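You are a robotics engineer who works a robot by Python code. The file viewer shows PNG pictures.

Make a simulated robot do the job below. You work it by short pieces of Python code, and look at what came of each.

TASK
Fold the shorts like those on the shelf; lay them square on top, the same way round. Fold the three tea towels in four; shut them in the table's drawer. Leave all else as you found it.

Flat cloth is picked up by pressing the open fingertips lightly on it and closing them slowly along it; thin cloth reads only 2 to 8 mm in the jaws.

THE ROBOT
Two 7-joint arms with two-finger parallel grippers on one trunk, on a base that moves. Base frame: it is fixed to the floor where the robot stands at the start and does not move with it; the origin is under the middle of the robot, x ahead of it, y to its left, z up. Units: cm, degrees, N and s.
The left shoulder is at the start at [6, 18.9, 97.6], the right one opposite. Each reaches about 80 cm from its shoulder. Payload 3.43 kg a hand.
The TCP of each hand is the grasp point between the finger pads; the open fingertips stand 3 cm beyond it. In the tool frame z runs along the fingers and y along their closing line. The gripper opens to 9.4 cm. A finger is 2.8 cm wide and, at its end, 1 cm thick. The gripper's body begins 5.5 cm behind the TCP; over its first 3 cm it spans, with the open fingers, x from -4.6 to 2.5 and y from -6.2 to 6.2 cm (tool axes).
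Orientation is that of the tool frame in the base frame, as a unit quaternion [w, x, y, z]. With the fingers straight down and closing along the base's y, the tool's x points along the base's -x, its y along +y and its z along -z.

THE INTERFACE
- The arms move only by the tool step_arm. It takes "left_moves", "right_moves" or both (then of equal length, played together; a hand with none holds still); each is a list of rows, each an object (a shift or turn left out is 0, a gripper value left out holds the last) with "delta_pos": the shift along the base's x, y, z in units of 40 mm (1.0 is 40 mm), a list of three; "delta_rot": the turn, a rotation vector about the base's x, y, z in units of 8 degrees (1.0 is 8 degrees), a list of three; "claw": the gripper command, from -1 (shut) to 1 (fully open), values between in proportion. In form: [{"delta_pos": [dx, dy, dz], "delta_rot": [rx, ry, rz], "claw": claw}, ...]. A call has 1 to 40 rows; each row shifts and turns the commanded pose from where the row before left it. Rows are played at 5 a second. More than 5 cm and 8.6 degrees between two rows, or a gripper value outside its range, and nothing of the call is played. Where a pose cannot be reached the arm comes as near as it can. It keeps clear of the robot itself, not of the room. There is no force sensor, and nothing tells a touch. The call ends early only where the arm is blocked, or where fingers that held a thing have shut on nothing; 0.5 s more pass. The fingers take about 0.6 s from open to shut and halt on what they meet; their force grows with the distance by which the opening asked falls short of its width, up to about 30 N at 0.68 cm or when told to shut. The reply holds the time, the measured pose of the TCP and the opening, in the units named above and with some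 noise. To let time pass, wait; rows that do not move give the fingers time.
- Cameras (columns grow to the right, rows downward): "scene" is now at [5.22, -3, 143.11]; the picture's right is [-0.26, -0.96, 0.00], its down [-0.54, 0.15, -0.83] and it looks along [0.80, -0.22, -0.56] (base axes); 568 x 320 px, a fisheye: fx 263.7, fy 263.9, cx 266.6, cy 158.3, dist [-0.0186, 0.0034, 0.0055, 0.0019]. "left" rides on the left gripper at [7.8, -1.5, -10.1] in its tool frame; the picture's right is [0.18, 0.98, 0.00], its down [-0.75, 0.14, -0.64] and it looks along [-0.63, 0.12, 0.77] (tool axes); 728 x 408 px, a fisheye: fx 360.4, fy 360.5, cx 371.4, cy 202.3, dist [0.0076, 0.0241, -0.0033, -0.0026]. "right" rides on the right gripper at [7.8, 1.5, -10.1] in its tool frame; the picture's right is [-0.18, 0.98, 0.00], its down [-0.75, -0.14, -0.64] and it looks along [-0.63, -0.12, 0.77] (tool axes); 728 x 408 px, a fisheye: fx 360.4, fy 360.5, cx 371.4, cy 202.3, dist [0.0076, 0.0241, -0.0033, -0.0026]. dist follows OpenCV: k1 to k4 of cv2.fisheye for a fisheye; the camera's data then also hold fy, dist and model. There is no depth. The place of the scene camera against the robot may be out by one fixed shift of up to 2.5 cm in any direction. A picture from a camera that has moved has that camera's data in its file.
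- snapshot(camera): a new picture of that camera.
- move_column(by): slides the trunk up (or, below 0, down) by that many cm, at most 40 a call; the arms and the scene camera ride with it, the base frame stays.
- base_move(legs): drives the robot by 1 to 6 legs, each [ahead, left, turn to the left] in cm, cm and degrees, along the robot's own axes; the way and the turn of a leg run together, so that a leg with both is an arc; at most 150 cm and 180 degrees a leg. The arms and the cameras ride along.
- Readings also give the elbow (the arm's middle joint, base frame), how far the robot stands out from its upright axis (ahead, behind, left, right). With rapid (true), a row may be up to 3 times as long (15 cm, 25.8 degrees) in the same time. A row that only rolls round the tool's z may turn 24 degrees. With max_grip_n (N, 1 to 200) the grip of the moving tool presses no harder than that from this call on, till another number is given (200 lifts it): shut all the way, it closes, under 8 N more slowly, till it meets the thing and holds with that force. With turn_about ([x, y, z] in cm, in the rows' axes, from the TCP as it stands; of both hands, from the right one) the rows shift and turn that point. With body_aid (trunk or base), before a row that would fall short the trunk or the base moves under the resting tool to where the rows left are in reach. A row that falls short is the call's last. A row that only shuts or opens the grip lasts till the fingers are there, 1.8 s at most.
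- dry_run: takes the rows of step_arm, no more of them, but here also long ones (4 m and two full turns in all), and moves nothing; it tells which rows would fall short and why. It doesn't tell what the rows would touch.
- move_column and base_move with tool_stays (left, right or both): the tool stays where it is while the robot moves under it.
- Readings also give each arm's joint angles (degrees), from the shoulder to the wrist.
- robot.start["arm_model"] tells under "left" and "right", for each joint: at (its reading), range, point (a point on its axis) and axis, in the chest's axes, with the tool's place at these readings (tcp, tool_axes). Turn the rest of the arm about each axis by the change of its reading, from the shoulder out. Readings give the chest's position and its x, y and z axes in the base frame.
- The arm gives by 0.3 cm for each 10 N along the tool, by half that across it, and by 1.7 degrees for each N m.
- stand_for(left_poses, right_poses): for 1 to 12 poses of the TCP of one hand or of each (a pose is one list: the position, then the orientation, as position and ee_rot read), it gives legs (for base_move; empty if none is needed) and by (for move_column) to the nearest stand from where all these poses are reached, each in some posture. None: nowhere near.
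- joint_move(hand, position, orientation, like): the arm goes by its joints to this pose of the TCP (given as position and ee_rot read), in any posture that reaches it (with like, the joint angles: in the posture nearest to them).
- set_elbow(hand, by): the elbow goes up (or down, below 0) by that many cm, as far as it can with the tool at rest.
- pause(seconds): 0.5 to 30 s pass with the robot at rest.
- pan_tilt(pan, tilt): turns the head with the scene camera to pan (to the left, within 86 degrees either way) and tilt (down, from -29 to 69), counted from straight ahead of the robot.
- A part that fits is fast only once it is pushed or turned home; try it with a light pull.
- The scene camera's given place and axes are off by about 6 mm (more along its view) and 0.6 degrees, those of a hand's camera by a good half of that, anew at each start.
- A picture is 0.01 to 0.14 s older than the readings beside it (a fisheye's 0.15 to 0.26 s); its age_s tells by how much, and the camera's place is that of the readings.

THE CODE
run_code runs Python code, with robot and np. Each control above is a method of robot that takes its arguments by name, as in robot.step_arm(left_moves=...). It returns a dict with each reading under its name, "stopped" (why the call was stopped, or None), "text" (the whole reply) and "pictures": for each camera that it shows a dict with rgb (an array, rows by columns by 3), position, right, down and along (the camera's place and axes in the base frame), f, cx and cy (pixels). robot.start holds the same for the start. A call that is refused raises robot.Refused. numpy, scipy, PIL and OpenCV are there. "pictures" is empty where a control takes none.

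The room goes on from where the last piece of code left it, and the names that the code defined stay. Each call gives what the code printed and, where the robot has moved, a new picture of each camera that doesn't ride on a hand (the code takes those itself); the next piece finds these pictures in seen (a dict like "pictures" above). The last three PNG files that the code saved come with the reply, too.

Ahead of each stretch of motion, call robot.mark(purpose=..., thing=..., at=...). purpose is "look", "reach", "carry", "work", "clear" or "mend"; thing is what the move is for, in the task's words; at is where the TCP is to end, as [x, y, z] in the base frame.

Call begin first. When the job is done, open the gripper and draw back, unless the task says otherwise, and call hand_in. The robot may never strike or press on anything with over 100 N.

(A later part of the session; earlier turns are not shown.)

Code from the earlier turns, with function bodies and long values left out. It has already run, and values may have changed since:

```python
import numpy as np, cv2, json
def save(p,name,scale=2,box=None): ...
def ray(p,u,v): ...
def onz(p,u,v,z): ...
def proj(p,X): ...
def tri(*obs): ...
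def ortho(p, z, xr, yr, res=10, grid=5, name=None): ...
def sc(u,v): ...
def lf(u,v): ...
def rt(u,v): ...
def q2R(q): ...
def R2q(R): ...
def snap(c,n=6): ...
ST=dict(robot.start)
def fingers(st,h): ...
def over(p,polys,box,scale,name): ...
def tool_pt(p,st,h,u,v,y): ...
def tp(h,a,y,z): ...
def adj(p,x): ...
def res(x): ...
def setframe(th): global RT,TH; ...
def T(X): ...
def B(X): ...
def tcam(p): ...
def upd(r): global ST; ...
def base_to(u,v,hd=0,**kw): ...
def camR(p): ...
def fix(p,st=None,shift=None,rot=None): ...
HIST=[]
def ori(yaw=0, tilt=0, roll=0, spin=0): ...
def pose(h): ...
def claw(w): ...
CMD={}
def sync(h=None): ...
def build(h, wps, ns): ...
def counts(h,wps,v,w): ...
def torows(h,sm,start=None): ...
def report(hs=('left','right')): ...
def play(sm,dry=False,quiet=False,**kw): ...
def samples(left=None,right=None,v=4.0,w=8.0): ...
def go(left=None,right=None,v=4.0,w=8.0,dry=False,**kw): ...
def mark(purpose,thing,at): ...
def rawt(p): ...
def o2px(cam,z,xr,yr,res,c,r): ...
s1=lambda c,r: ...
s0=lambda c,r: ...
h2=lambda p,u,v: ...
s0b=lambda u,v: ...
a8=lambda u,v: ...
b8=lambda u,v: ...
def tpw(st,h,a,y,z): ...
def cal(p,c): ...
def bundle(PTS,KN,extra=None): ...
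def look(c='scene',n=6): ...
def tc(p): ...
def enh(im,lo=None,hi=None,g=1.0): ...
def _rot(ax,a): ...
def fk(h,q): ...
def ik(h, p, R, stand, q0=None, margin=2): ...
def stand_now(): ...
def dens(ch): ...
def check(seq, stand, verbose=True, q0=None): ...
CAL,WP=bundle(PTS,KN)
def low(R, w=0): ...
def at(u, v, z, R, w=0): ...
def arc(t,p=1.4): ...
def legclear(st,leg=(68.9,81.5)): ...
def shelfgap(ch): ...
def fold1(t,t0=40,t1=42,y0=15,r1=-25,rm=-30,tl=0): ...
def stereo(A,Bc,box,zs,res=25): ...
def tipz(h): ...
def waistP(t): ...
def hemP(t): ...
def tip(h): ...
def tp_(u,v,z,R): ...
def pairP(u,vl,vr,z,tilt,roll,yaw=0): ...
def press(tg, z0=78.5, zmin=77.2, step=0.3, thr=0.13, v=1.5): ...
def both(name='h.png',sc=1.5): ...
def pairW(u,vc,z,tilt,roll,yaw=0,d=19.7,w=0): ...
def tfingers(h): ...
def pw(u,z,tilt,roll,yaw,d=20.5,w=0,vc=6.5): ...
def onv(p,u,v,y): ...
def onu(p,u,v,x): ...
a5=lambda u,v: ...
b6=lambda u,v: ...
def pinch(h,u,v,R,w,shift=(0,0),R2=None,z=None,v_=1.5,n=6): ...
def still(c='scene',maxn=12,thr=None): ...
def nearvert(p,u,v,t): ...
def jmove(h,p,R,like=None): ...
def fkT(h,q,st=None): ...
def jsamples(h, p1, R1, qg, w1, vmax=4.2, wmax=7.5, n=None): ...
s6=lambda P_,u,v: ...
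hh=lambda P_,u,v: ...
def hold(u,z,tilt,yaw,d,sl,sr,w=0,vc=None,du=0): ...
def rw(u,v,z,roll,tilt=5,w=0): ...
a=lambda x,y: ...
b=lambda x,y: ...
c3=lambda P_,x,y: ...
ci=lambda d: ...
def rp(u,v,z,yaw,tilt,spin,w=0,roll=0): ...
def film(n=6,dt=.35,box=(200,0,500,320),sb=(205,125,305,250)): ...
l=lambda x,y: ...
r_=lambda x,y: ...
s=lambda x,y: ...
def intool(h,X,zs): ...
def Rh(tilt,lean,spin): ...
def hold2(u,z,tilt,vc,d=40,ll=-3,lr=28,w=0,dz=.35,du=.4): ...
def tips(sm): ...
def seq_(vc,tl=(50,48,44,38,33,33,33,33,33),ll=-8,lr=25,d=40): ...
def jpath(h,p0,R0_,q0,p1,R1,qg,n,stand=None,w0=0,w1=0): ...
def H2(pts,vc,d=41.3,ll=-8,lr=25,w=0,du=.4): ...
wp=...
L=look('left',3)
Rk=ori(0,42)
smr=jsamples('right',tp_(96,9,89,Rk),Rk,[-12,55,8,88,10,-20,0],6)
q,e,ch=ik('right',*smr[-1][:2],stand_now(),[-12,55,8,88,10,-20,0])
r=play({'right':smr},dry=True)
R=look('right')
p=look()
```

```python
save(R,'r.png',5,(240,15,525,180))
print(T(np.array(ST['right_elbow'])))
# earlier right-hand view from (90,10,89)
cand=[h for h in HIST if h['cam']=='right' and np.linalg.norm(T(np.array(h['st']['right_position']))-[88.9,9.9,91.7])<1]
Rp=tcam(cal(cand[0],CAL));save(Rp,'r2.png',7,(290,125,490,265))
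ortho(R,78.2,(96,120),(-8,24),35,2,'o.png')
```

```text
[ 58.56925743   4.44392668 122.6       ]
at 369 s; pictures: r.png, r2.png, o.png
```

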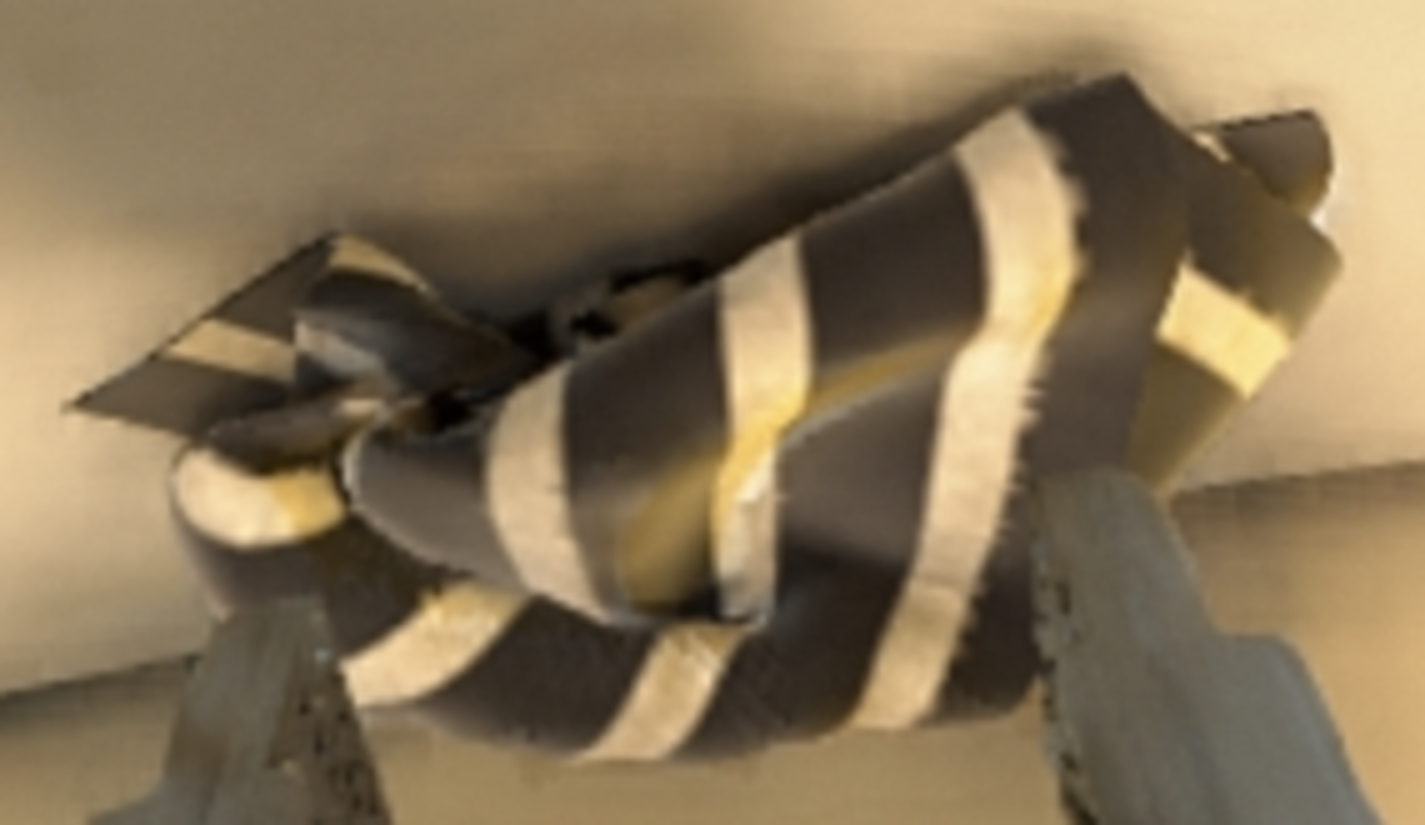

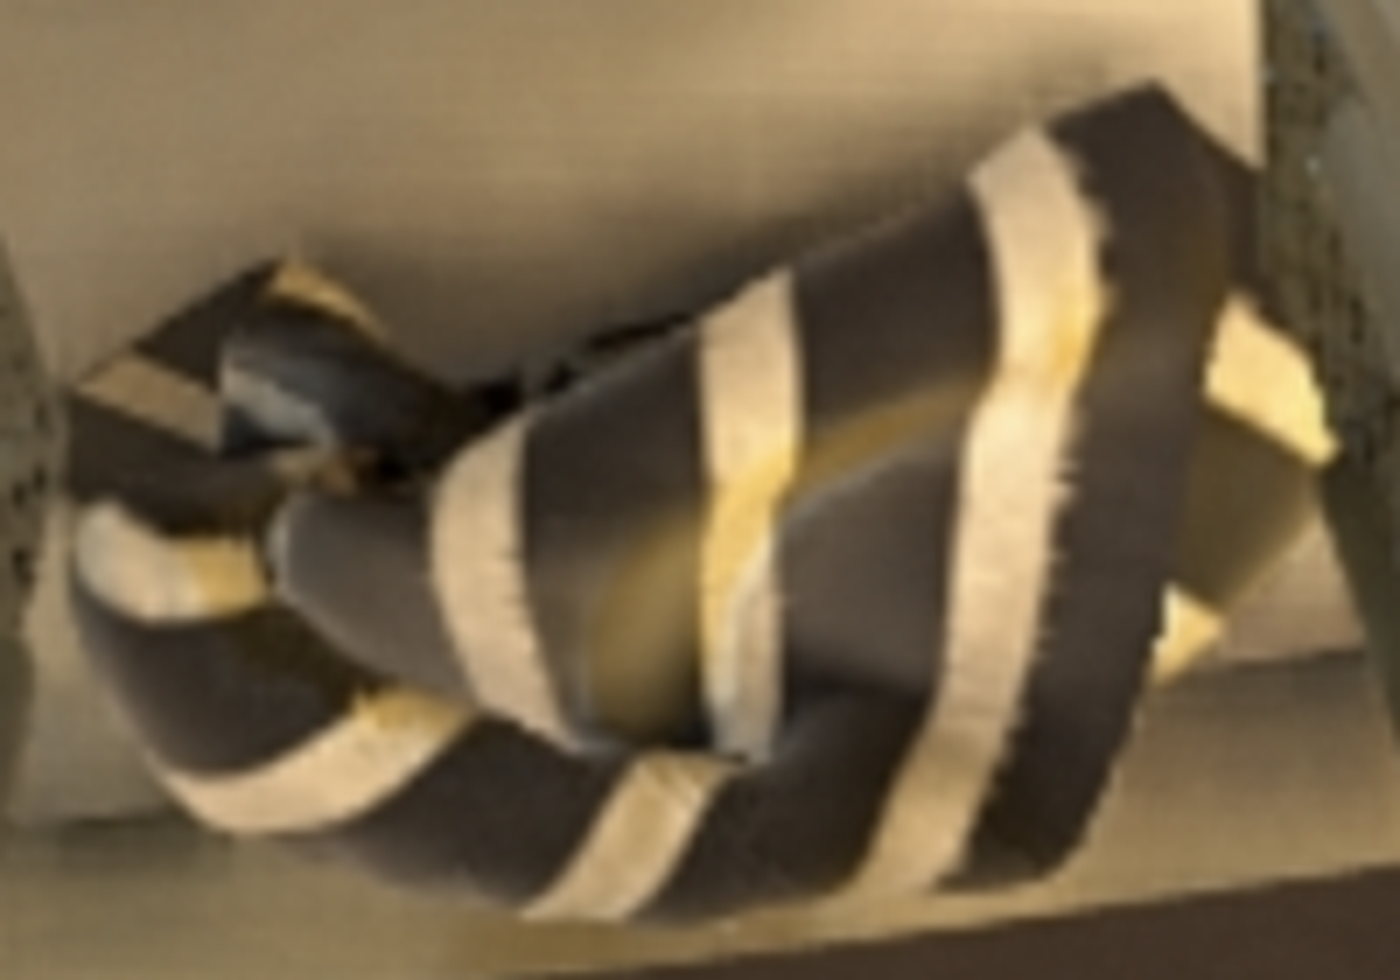

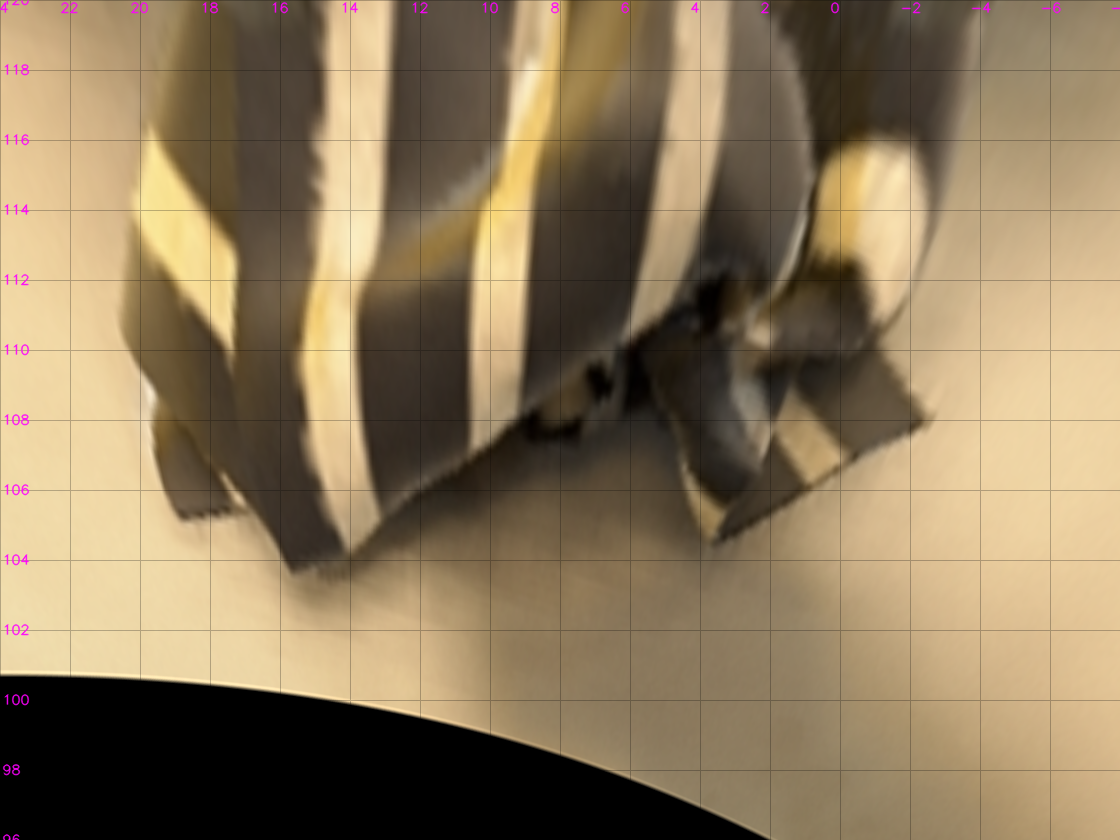

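```python
a=lambda x,y:(R,240+x/5-.4,15+y/5-.4);b=lambda x,y:(Rp,290+x/7-.43,125+y/7-.43)
print('loop',tri(a(175,480),b(78,555)),'fold',tri(a(335,235),b(285,260)),'loop2',tri(a(297,315),b(222,372)),'st',tri(a(205,320),b(128,355)))
base_to(40,20);sync()
Rk=ori(0,40)
def heel(u,v,z,R_,w=0):
    # TCP such that the middle of the lowest edge of the tips is at (u,v,z)
    c=[R_.apply([a_,0,3]) for a_ in(-1.4,1.4)];lo=min(c,key=lambda x:x[2]);return np.array([u-lo[0],v-lo[1],z+low(R_,w)])
wp=[(heel(103,-1,85,Rk),Rk,0),(heel(105,-.8,81.5,Rk),Rk,0)]
q=None
for x in wp+[(heel(107,-.5,78.3,Rk),Rk,0)]:
    q,e,ch=ik('right',x[0],x[1],stand_now(),q);print(q.round(),round(e,2),round(shelfgap(ch),1))
r=go(right=wp+[(heel(107,-.5,78.3,Rk),Rk,0)],dry=True)
```

```text
loop (array([110.45,  -1.35,  78.93]), [0.08, 0.08]) fold (array([105.36,   3.47,  77.68]), [0.07, 0.07]) loop2 (array([110.08,   1.24,  76.2 ]), [0.03, 0.03]) st (array([106.78,   0.7 ,  77.86]), [0.06, 0.06])
base [40.3 20.   0. ] 0.4 None
[  3.  36.  76.  29. -58.  -2.  55.] 0.02 5.1
[  3.  49.  67.  25. -58.  -2.  56.] 0.0 5.8
[  2.  63.  55.  23. -58.  -1.  56.] 0.01 6.3
dry 6 every row is in reach
at 371 s; pictures: scene
```

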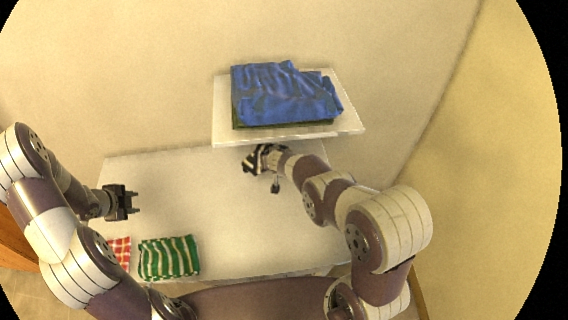

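```python
st=stand_now();q,e,ch=ik('right',*CMD['right'],st);print('now',q.round(),shelfgap(ch),ch.round(1),st)
for dz in(-8,-14,-20):
    s2=(st[0],st[1],st[2],st[3]+dz);q=None
    for x in [(CMD['right'][0]+[0,0,-4],CMD['right'][1])]+wp+[(heel(107,-.5,78.3,Rk),Rk,0)]:
        q,e,ch=ik('right',x[0],x[1],s2,q);print(dz,q.round(),round(e,2),round(shelfgap(ch),1),ch[2].round())
    print('left',ik('left',*CMD['left'],s2)[:2])
```

```text
now [-11.  25.  93.  16. -59.   8.  67.] 5.3931669131014175 [[ 46.6   1.  119. ]
 [ 53.2   2.3 133.4]
 [ 65.3   4.7 122.8]
 [ 73.8   6.4 119.2]
 [ 86.7   8.9 106.4]
 [ 91.4   8.9 101.2]
 [100.4   9.   91.2]
 [102.4   9.1  88.9]] (np.float64(40.5863170094963), np.float64(19.897572002751275), np.float64(0.3318490333465755), np.float64(119.0))
-8 [-11.  17.  90.  26. -53.   9.  60.] 0.0 8.2 [ 65.   5. 118.]
-8 [  3.  25.  61.  55. -51.  -2.  49.] 0.02 5.1 [ 69.  -0. 123.]
-8 [  3.  36.  59.  47. -51.  -2.  49.] 0.02 5.8 [ 71.   0. 119.]
-8 [  2.  47.  52.  42. -51.  -2.  49.] 0.01 6.3 [ 73.   0. 116.]
left (array([  35.78822884,   21.47555337,   -6.86960692,  133.88309455,
       -113.77301703,  -26.04318234,   -7.49425846]), 0.006112742684558338)
-14 [-11.   9.  80.  43. -46.  10.  54.] 0.01 8.3 [ 65.   5. 118.]
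-14 [  3.  27.  37.  78. -41.  -3.  39.] 0.02 5.1 [ 70.  -0. 123.]
-14 [  3.  34.  39.  69. -40.  -2.  39.] 0.01 5.7 [ 72.   0. 120.]
-14 [  2.  42.  38.  61. -40.  -2.  38.] 0.02 6.2 [ 73.   0. 116.]
left (array([  35.75650561,   16.27003039,  -12.91270208,  132.12315666,
       -133.04603859,  -33.30274446,   14.59222518]), 0.012164668615480262)
-20 [-11.   6.  65.  58. -37.  12.  45.] 0.01 8.5 [ 64.   4. 117.]
-20 [  3.  25.  26.  85.  22.   5. -24.] 0.01 5.4 [ 68.   0. 121.]
-20 [  3.  30.  30.  77.  25.   3. -26.] 0.02 6.3 [ 70.   0. 118.]
-20 [  2.  37.  29.  71.  25.   3. -27.] 0.0 6.9 [ 72.   0. 115.]
left (array([  35.76637183,   12.51333064,  -17.20124187,  127.13334122,
       -144.04130834,  -43.15285186,   28.51854507]), 0.0005097810547723949)
at 371 s; pictures: none, as the robot has not moved
```

```python
def gapnow(h='right'):
    q,e,ch=ik(h,*pose(h),stand_now());return round(shelfgap(ch),1),ch[1:4].round().tolist()
base_to(32.3,20);sync();print(gapnow())
r=upd(robot.move_column(by=-17,tool_stays='both'));print(r['stopped']);sync();report();print(gapnow(),tip('right'),tip('left'),stand_now())
q=None
for x in wp+[(heel(107,-.5,78.3,Rk),Rk,0)]:
    q,e,ch=ik('right',x[0],x[1],stand_now(),q);print(q.round(),round(e,2),round(shelfgap(ch),1))
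r=go(right=wp+[(heel(107,-.5,78.3,Rk),Rk,0)],dry=True)
```

```text
base [32.2 19.5  0. ] -0.1 None
(np.float64(11.2), [[45.0, 2.0, 133.0], [57.0, 4.0, 123.0], [66.0, 6.0, 119.0]])
None
left [ 73.28  53.48 101.51] off [0. 0. 0.] 0.0 w 3.6 q [35.8, 3.3, 5.8, 119.1, -140.1, -38.6, 23.1]
right [92.37  8.54 91.06] off [0. 0. 0.] 0.0 w 6.02 q [-10.6, 5.2, 63.8, 59.5, -34.4, 12.0, 41.9]
(np.float64(11.2), [[40.0, 1.0, 118.0], [56.0, 4.0, 120.0], [65.0, 6.0, 118.0]]) [94.37281228  8.55850552 88.82569018] [74.75028054 53.06202129 98.93054355] (np.float64(32.555251280430255), np.float64(19.850846683908575), np.float64(-0.11093161090684056), np.float64(102.25))
[ 2. 44. 22. 61.  6. 14. -7.] 0.02 6.0
[ 2. 52. 20. 54.  5. 14. -6.] 0.01 7.7
[ 1. 62. 16. 46.  4. 16. -5.] 0.01 9.5
dry 7 every row is in reach
at 376 s; pictures: scene
```

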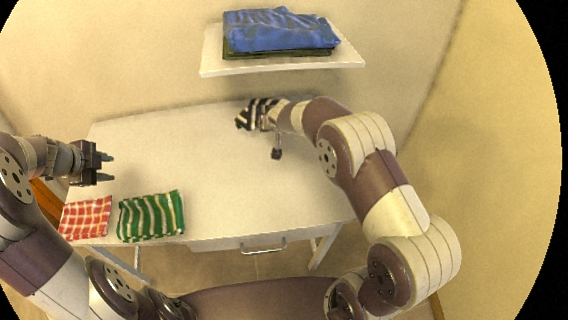

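```python
Rk=ori(0,44)
wp=[(heel(96,1.5,82.5,Rk,2),Rk,2),(heel(103,-.6,80.6,Rk),Rk,0)]
q=None
for x in wp+[(heel(107,-.5,78.3,Rk),Rk,0)]:
    q,e,ch=ik('right',x[0],x[1],stand_now(),q);print(q.round(),round(e,2),round(shelfgap(ch),1))
r=go(right=wp+[(heel(107,-.5,78.3,Rk),Rk,0)],dry=True)
mark('reach','black tea towel corner',(105,-.6,81))
if 'short' not in r['text']:
    go(right=wp[:1],v=3);print(gapnow())
    go(right=wp[1:],v=2);print(gapnow())
R=look('right');save(R,'r.png',2);ortho(R,78.2,(98,116),(-10,12),45,1,'o.png')
```

```text
[ -1.  17.  62.  56. -37.   1.  38.] 0.02 13.8
[  2.  54.   9.  75. -40.  -2.  39.] 0.02 9.8
[  1.  74. -13.  71.  13.   5. -14.] 0.01 9.6
dry 7 every row is in reach
right [94.9   1.41 85.7 ] off [-0.03 -0.09  0.07] 0.3 w 1.99 q [-0.7, 15.9, 63.0, 56.5, -36.7, 0.6, 37.0]
(np.float64(13.8), [[43.0, 1.0, 118.0], [59.0, 1.0, 117.0], [68.0, 1.0, 113.0]])
right [101.95  -0.66  83.87] off [ 0.03 -0.06  0.14] 0.3 w 0.0 q [1.7, 50.4, 14.4, 72.1, -42.1, -1.8, 40.6]
(np.float64(9.9), [[51.0, 1.0, 112.0], [67.0, 0.0, 116.0], [75.0, -0.0, 112.0]])
at 379 s; pictures: scene, r.png, o.png
```

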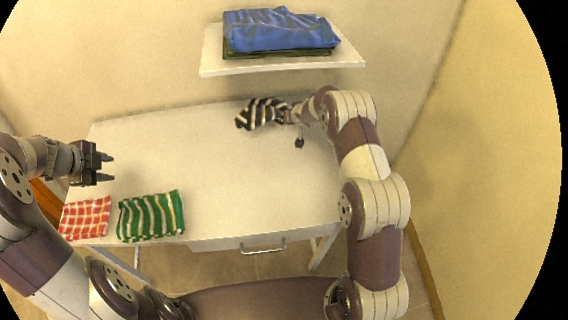

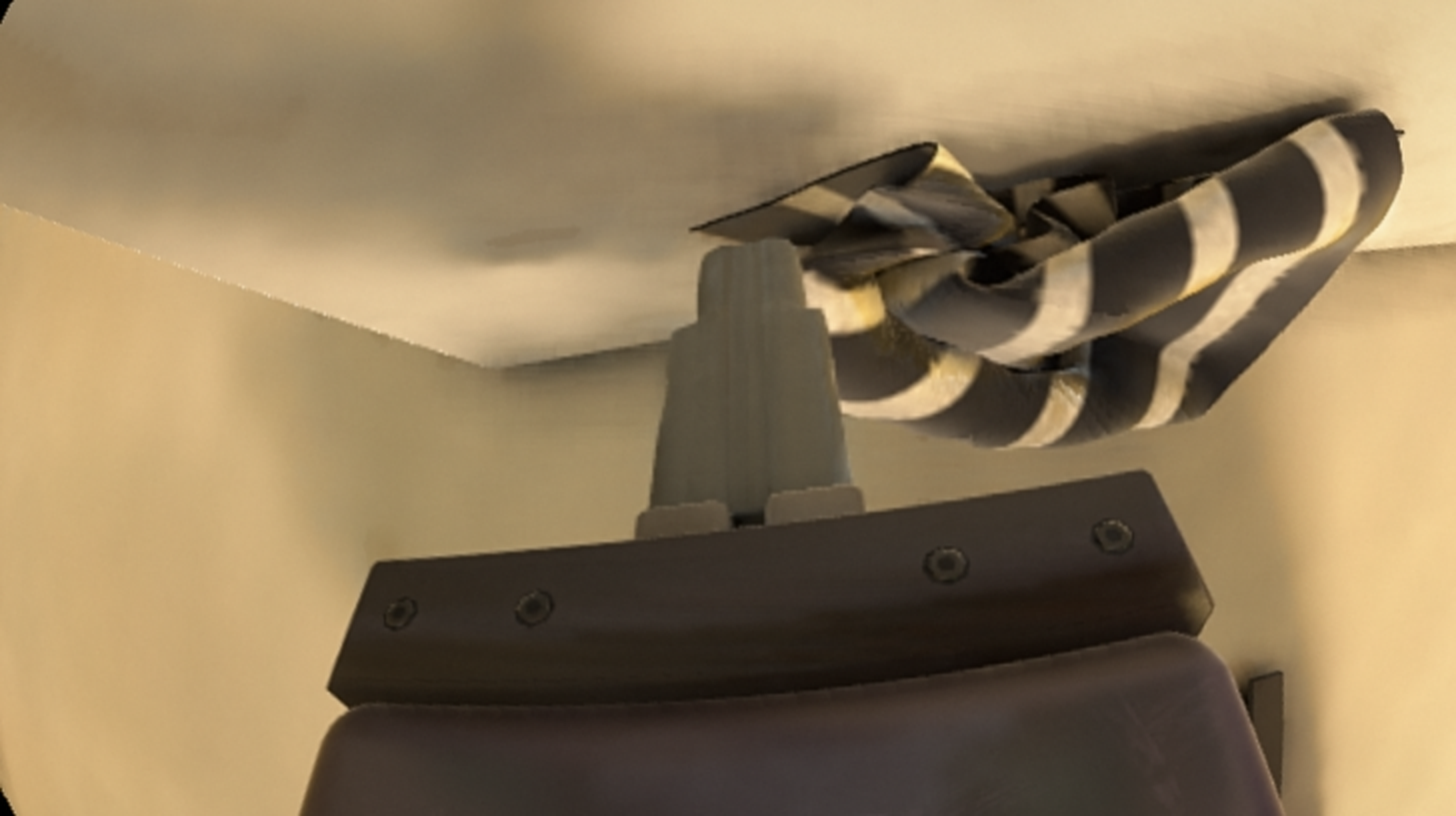

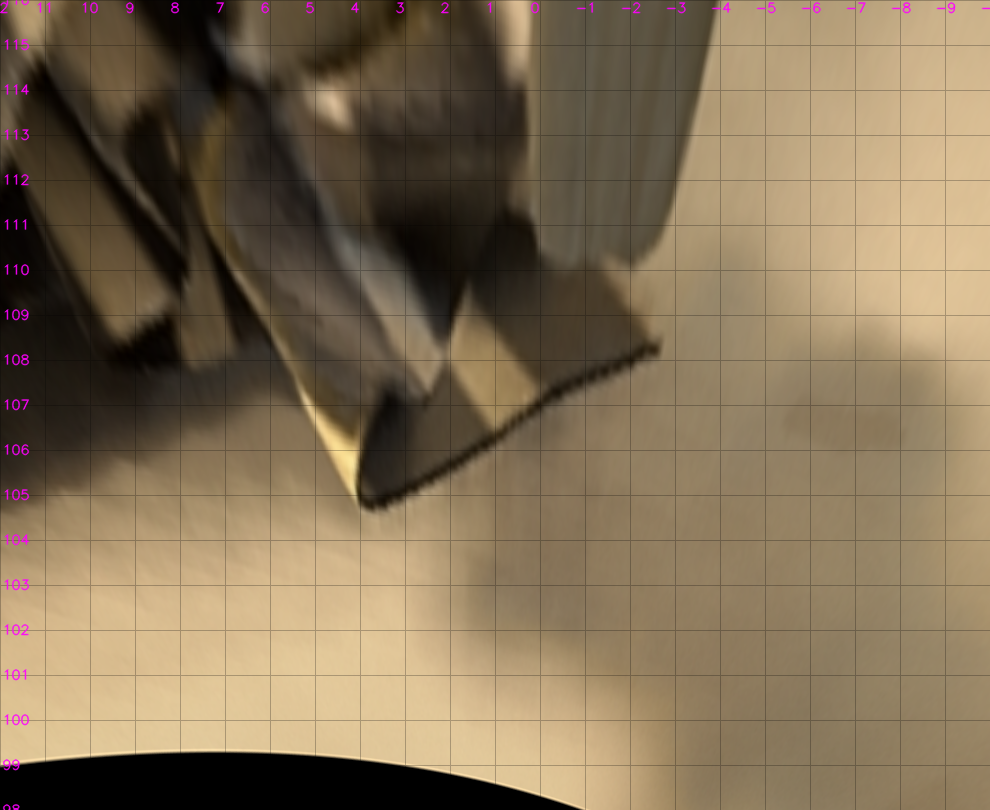

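```python
go(right=[(at(109.3,-.6,79.1,Rk),Rk,0)],v=1.8);print(gapnow())
z=press({'right':(109.3,-.6,Rk,0)},z0=78.6,zmin=77.5,step=.25,thr=.25)
R=look('right');save(R,'r.png',3,(200,30,640,280));print(gapnow())
```

```text
right [106.02  -0.69  82.49] off [-1.19 -0.09  0.26] 0.4 w 0.0 q [1.7, 68.3, -5.8, 68.5, -162.9, -4.7, 161.6]
(np.float64(9.0), [[54.0, 0.0, 107.0], [69.0, -0.0, 112.0], [78.0, -0.0, 109.0]])
right 78.6 78.88 [-1.21 -0.07  0.28] | 
(np.float64(9.3), [[53.0, 0.0, 108.0], [69.0, -0.0, 112.0], [78.0, -0.0, 109.0]])
at 382 s; pictures: scene, r.png
```

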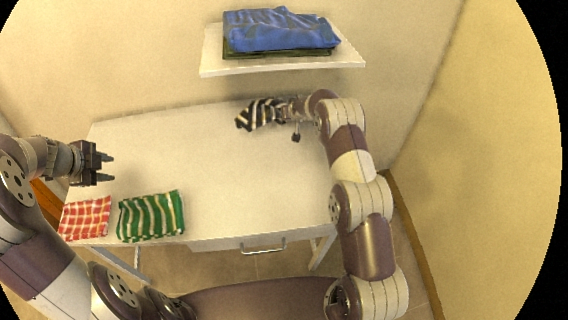

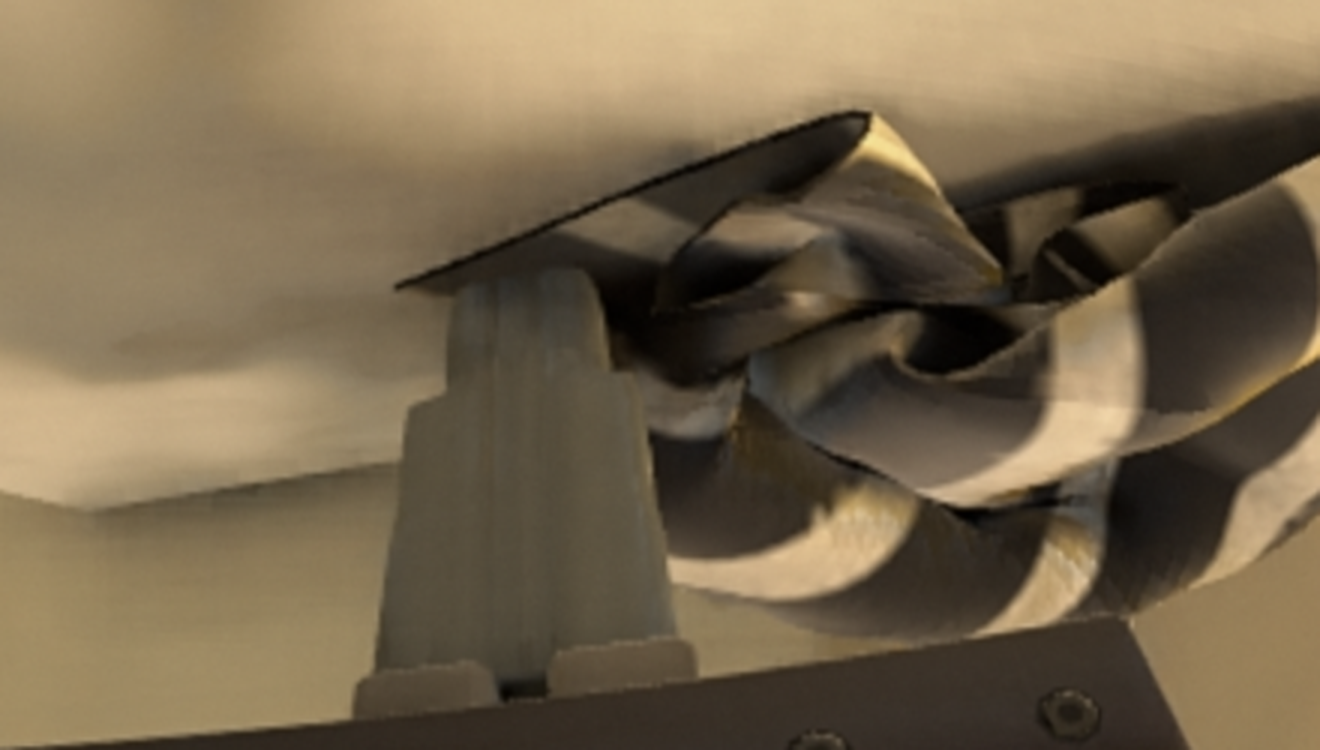

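```python
base_to(34,19.6);sync();print(tip('right'),gapnow())
t=tip('right');Rk=CMD['right'][1]
z=press({'right':(min(t[0],109.3)-.2,-.5,Rk,0)},z0=78.5,zmin=77.5,step=.25,thr=.25)
R=look('right');save(R,'r.png',3,(200,30,640,280));print(gapnow());report(['right'])
```

```text
base [34.1 19.8  0. ] 0.0 None
[109.86739387  -0.43155436  79.92990864] (np.float64(8.3), [[55.0, 1.0, 107.0], [71.0, 0.0, 112.0], [80.0, -0.0, 109.0]])
right 78.5 78.79 [0.11 0.06 0.29] | 
(np.float64(8.6), [[55.0, 1.0, 109.0], [70.0, 0.0, 112.0], [79.0, -0.0, 109.0]])
right [107.11  -0.45  81.91] off [0.11 0.06 0.29] 0.3 w 0.0 q [1.6, 65.5, -0.6, 68.1, -154.2, -2.5, 152.9]
at 384 s; pictures: scene, r.png
```

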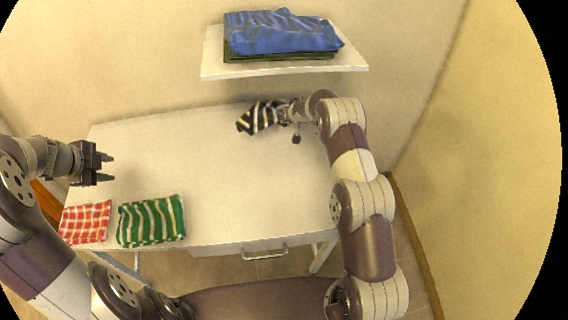

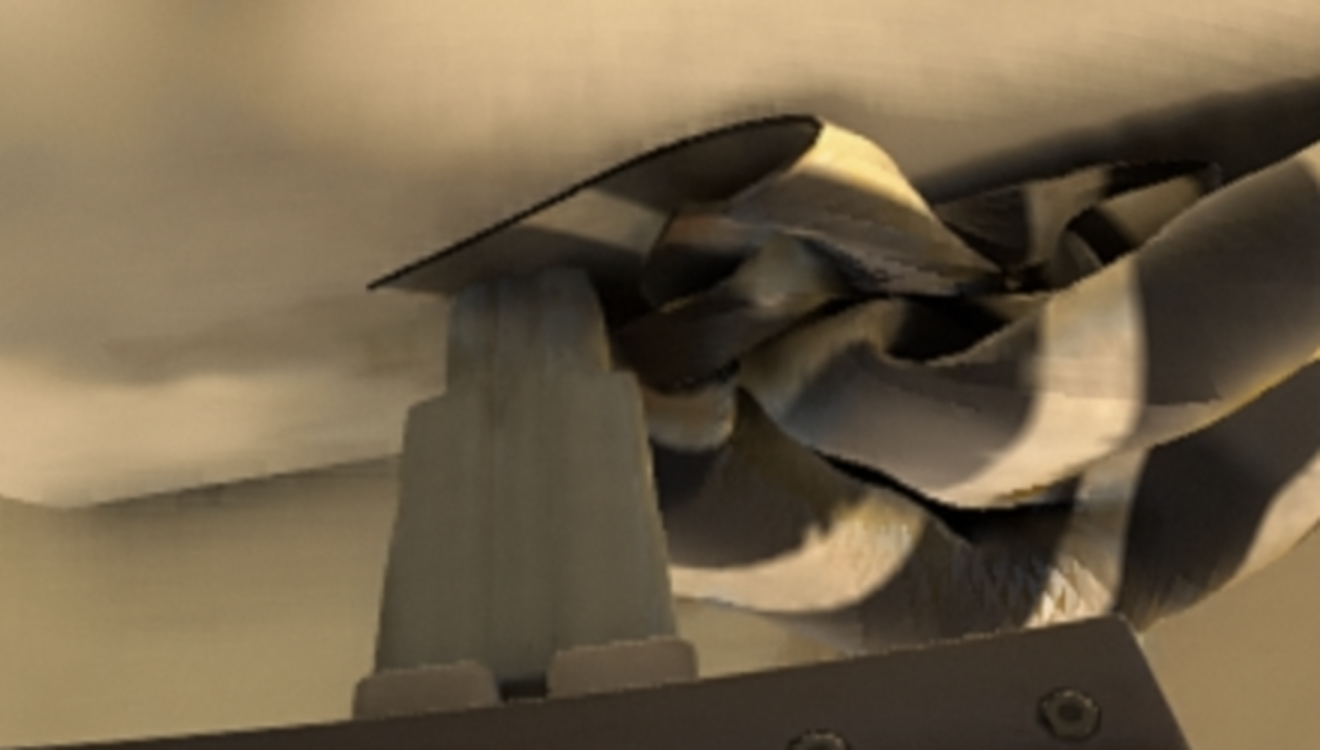

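```python
mark('carry','black tea towel',(100,-2,81.5))
Rk1=ori(-8,38)
wp=[(heel(100,-2.5,78.3,Rk1),Rk1,0)]
r=go(right=wp,dry=True,v=1.2)
q,e,ch=ik('right',*wp[0][:2],stand_now());print(q.round(),shelfgap(ch))
if 'short' not in r['text']:go(right=wp,v=1.2)
R=look('right');save(R,'r.png',2);print(gapnow(),tipz('right'))
```

```text
dry 7 every row is in reach
[   2.   60.  -10.   94. -126.    4.  130.] 10.090099081968585
right [99.35 -2.38 81.91] off [0.08 0.01 0.38] 0.7 w 0.0 q [2.1, 59.4, -9.9, 95.2, -132.0, 4.8, 136.9]
(np.float64(10.0), [[54.0, 1.0, 110.0], [68.0, 0.0, 118.0], [76.0, -0.0, 113.0]]) 78.68807038745258
at 386 s; pictures: scene, r.png
```

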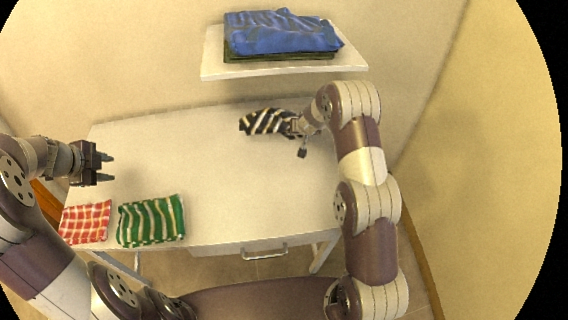

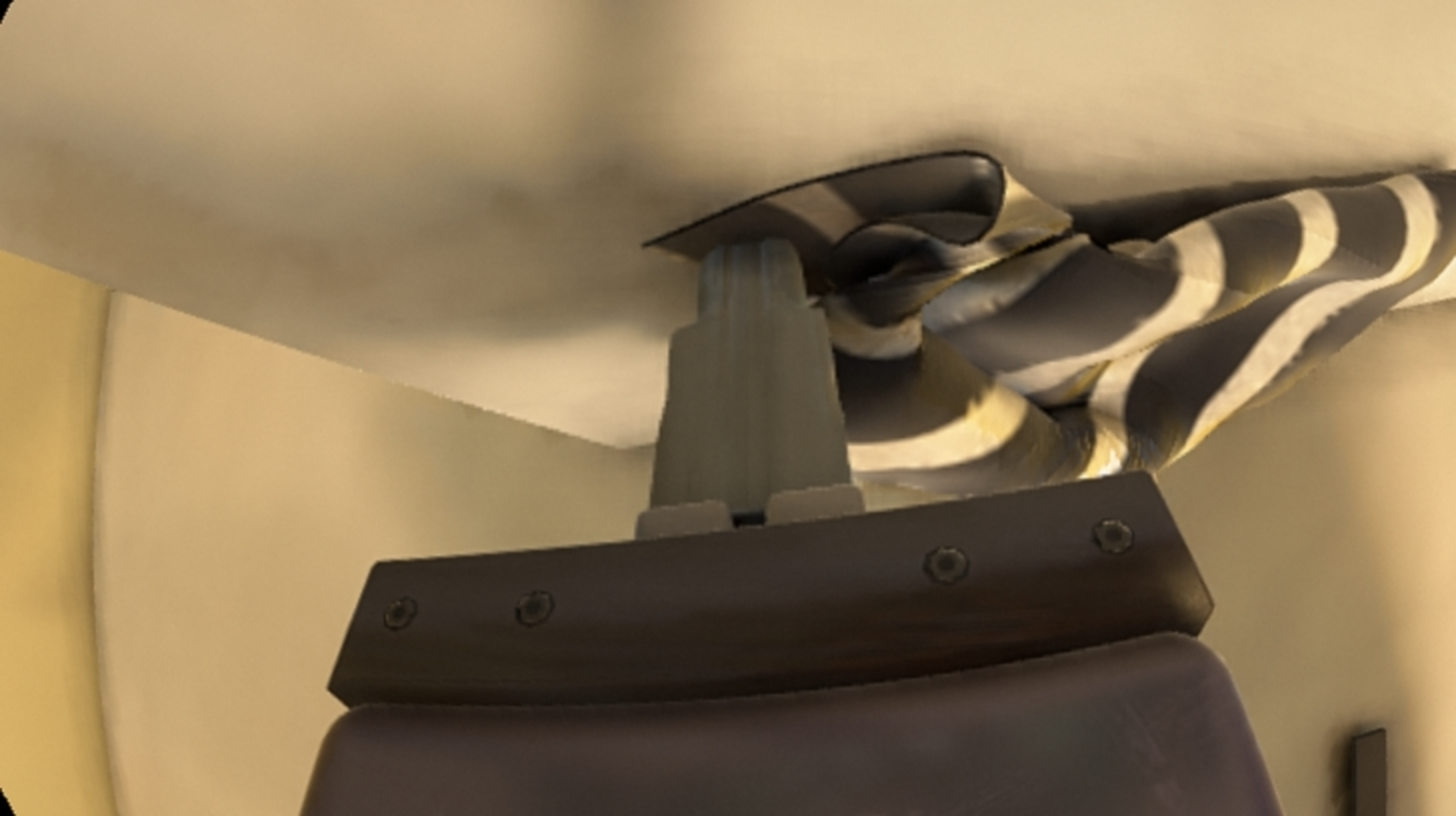

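```python
Rk2=ori(-20,32);Rk3=ori(-32,26)
wp=[(heel(91,-3.5,78.25,Rk2),Rk2,0),(heel(81,-3,78.2,Rk3),Rk3,0)]
r=go(right=wp,dry=True,v=1.6)
check({'right':wp},stand_now())
if 'short' not in r['text']:go(right=wp,v=1.6)
R=look('right');save(R,'r.png',2);print(gapnow(),tipz('right'));p=look();save(p,'s.png',7,(220,100,360,220))
```

```text
dry 13 every row is in reach
0 r e0.0 [1, 50, -8, 112, -117, 11, 133] 
1 r e0.0 [-1, 41, -4, 128, -114, 15, 146] 
right [80.95 -3.03 81.83] off [-0.01 -0.06  0.32] 0.2 w 0.0 q [-1.2, 37.7, 0.1, 126.0, -113.3, 15.2, 144.7]
(np.float64(18.7), [[50.0, 1.0, 115.0], [62.0, 2.0, 125.0], [68.0, 2.0, 118.0]]) 78.5185927259993
at 389 s; pictures: scene, r.png, s.png
```

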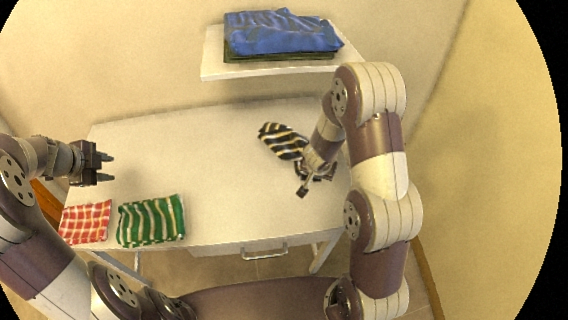

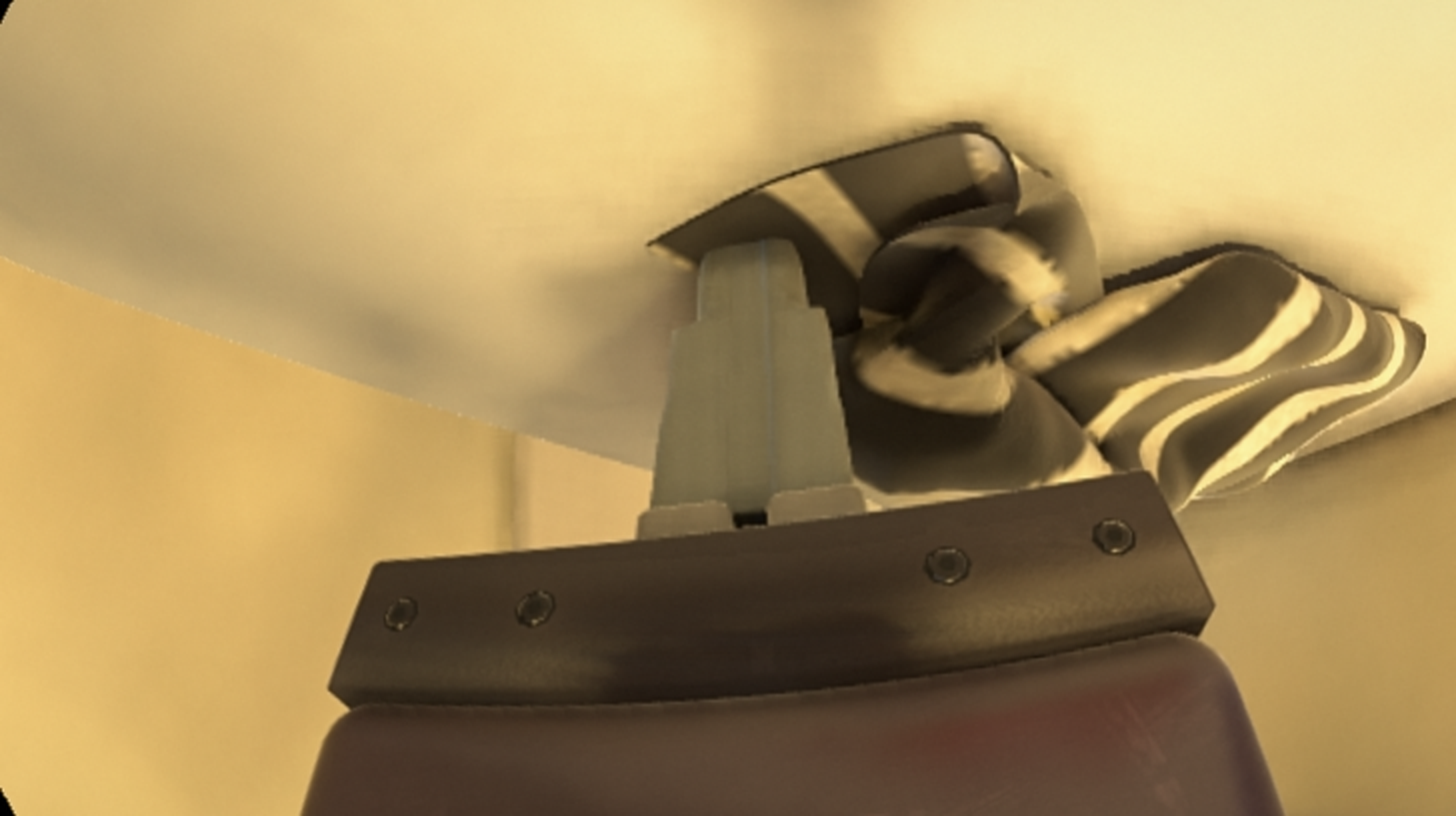

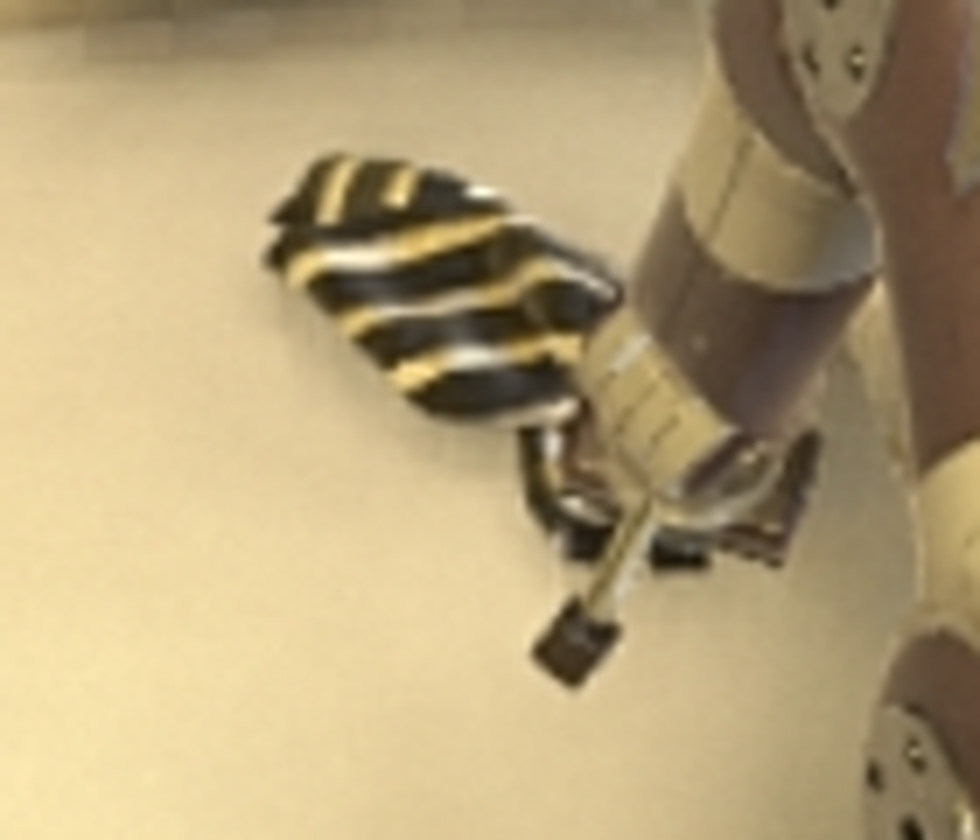

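```python
mark('reach','black tea towel corner',(80,-4,86))
go(right=[(heel(80,-3.3,81,Rk3),Rk3,0)],v=3)
r=upd(robot.move_column(by=17));sync()
base_to(25,14);sync();print(tip('right'),tip('left'),stand_now())
Rg=ori(46,3,spin=-90)
smr=jsamples('right',at(80,-4.5,85,Rg,4.6),Rg,[2,68,0,88,20,18,-150],4.6)
print(tips({'right':smr})['right'].round()[::3])
r=play({'right':smr},dry=True)
```

```text
right [79.85 -3.33 84.37] off [-0.1  -0.06  0.06] 0.3 w 0.0 q [-0.7, 34.4, -3.9, 130.5, -102.8, 14.0, 133.3]
base [25. 14.  0.] 0.1 None
[71.85587892 -9.7160785  98.64040609] [ 67.23512317  47.52322865 115.90243282] (np.float64(25.088093755399168), np.float64(14.184387604697674), np.float64(0.04076383605431568), np.float64(119.35))
right q [   1.   68.   -5.   84.    4.   31. -140.] rows 24
[[ 73. -10.  98.]
 [ 74. -11.  97.]
 [ 75. -12.  96.]
 [ 76. -12.  94.]
 [ 77. -11.  92.]
 [ 77. -10.  90.]
 [ 78.  -8.  88.]
 [ 79.  -6.  86.]]
dry 24 every row is in reach
at 394 s; pictures: scene
```

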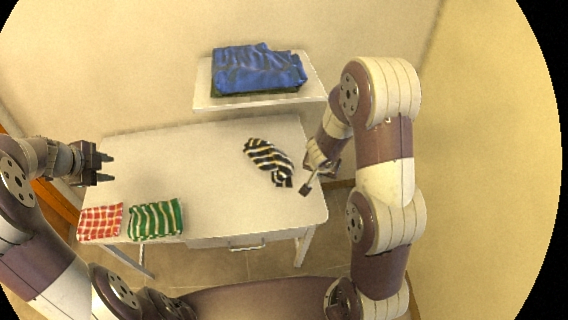

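```python
play({'right':smr})
R=look('right');save(R,'r.png',2);ortho(R,78.2,(72,92),(-12,8),45,1,'o.png');p=look();save(p,'s.png',10,(235,125,335,205))
```

```text
right [79.85 -4.61 88.15] off [-0.04  0.01 -0.02] 0.2 w 4.58 q [0.8, 71.4, -12.2, 88.0, 4.3, 30.9, -140.5]
at 400 s; pictures: scene, r.png, o.png, s.png
```

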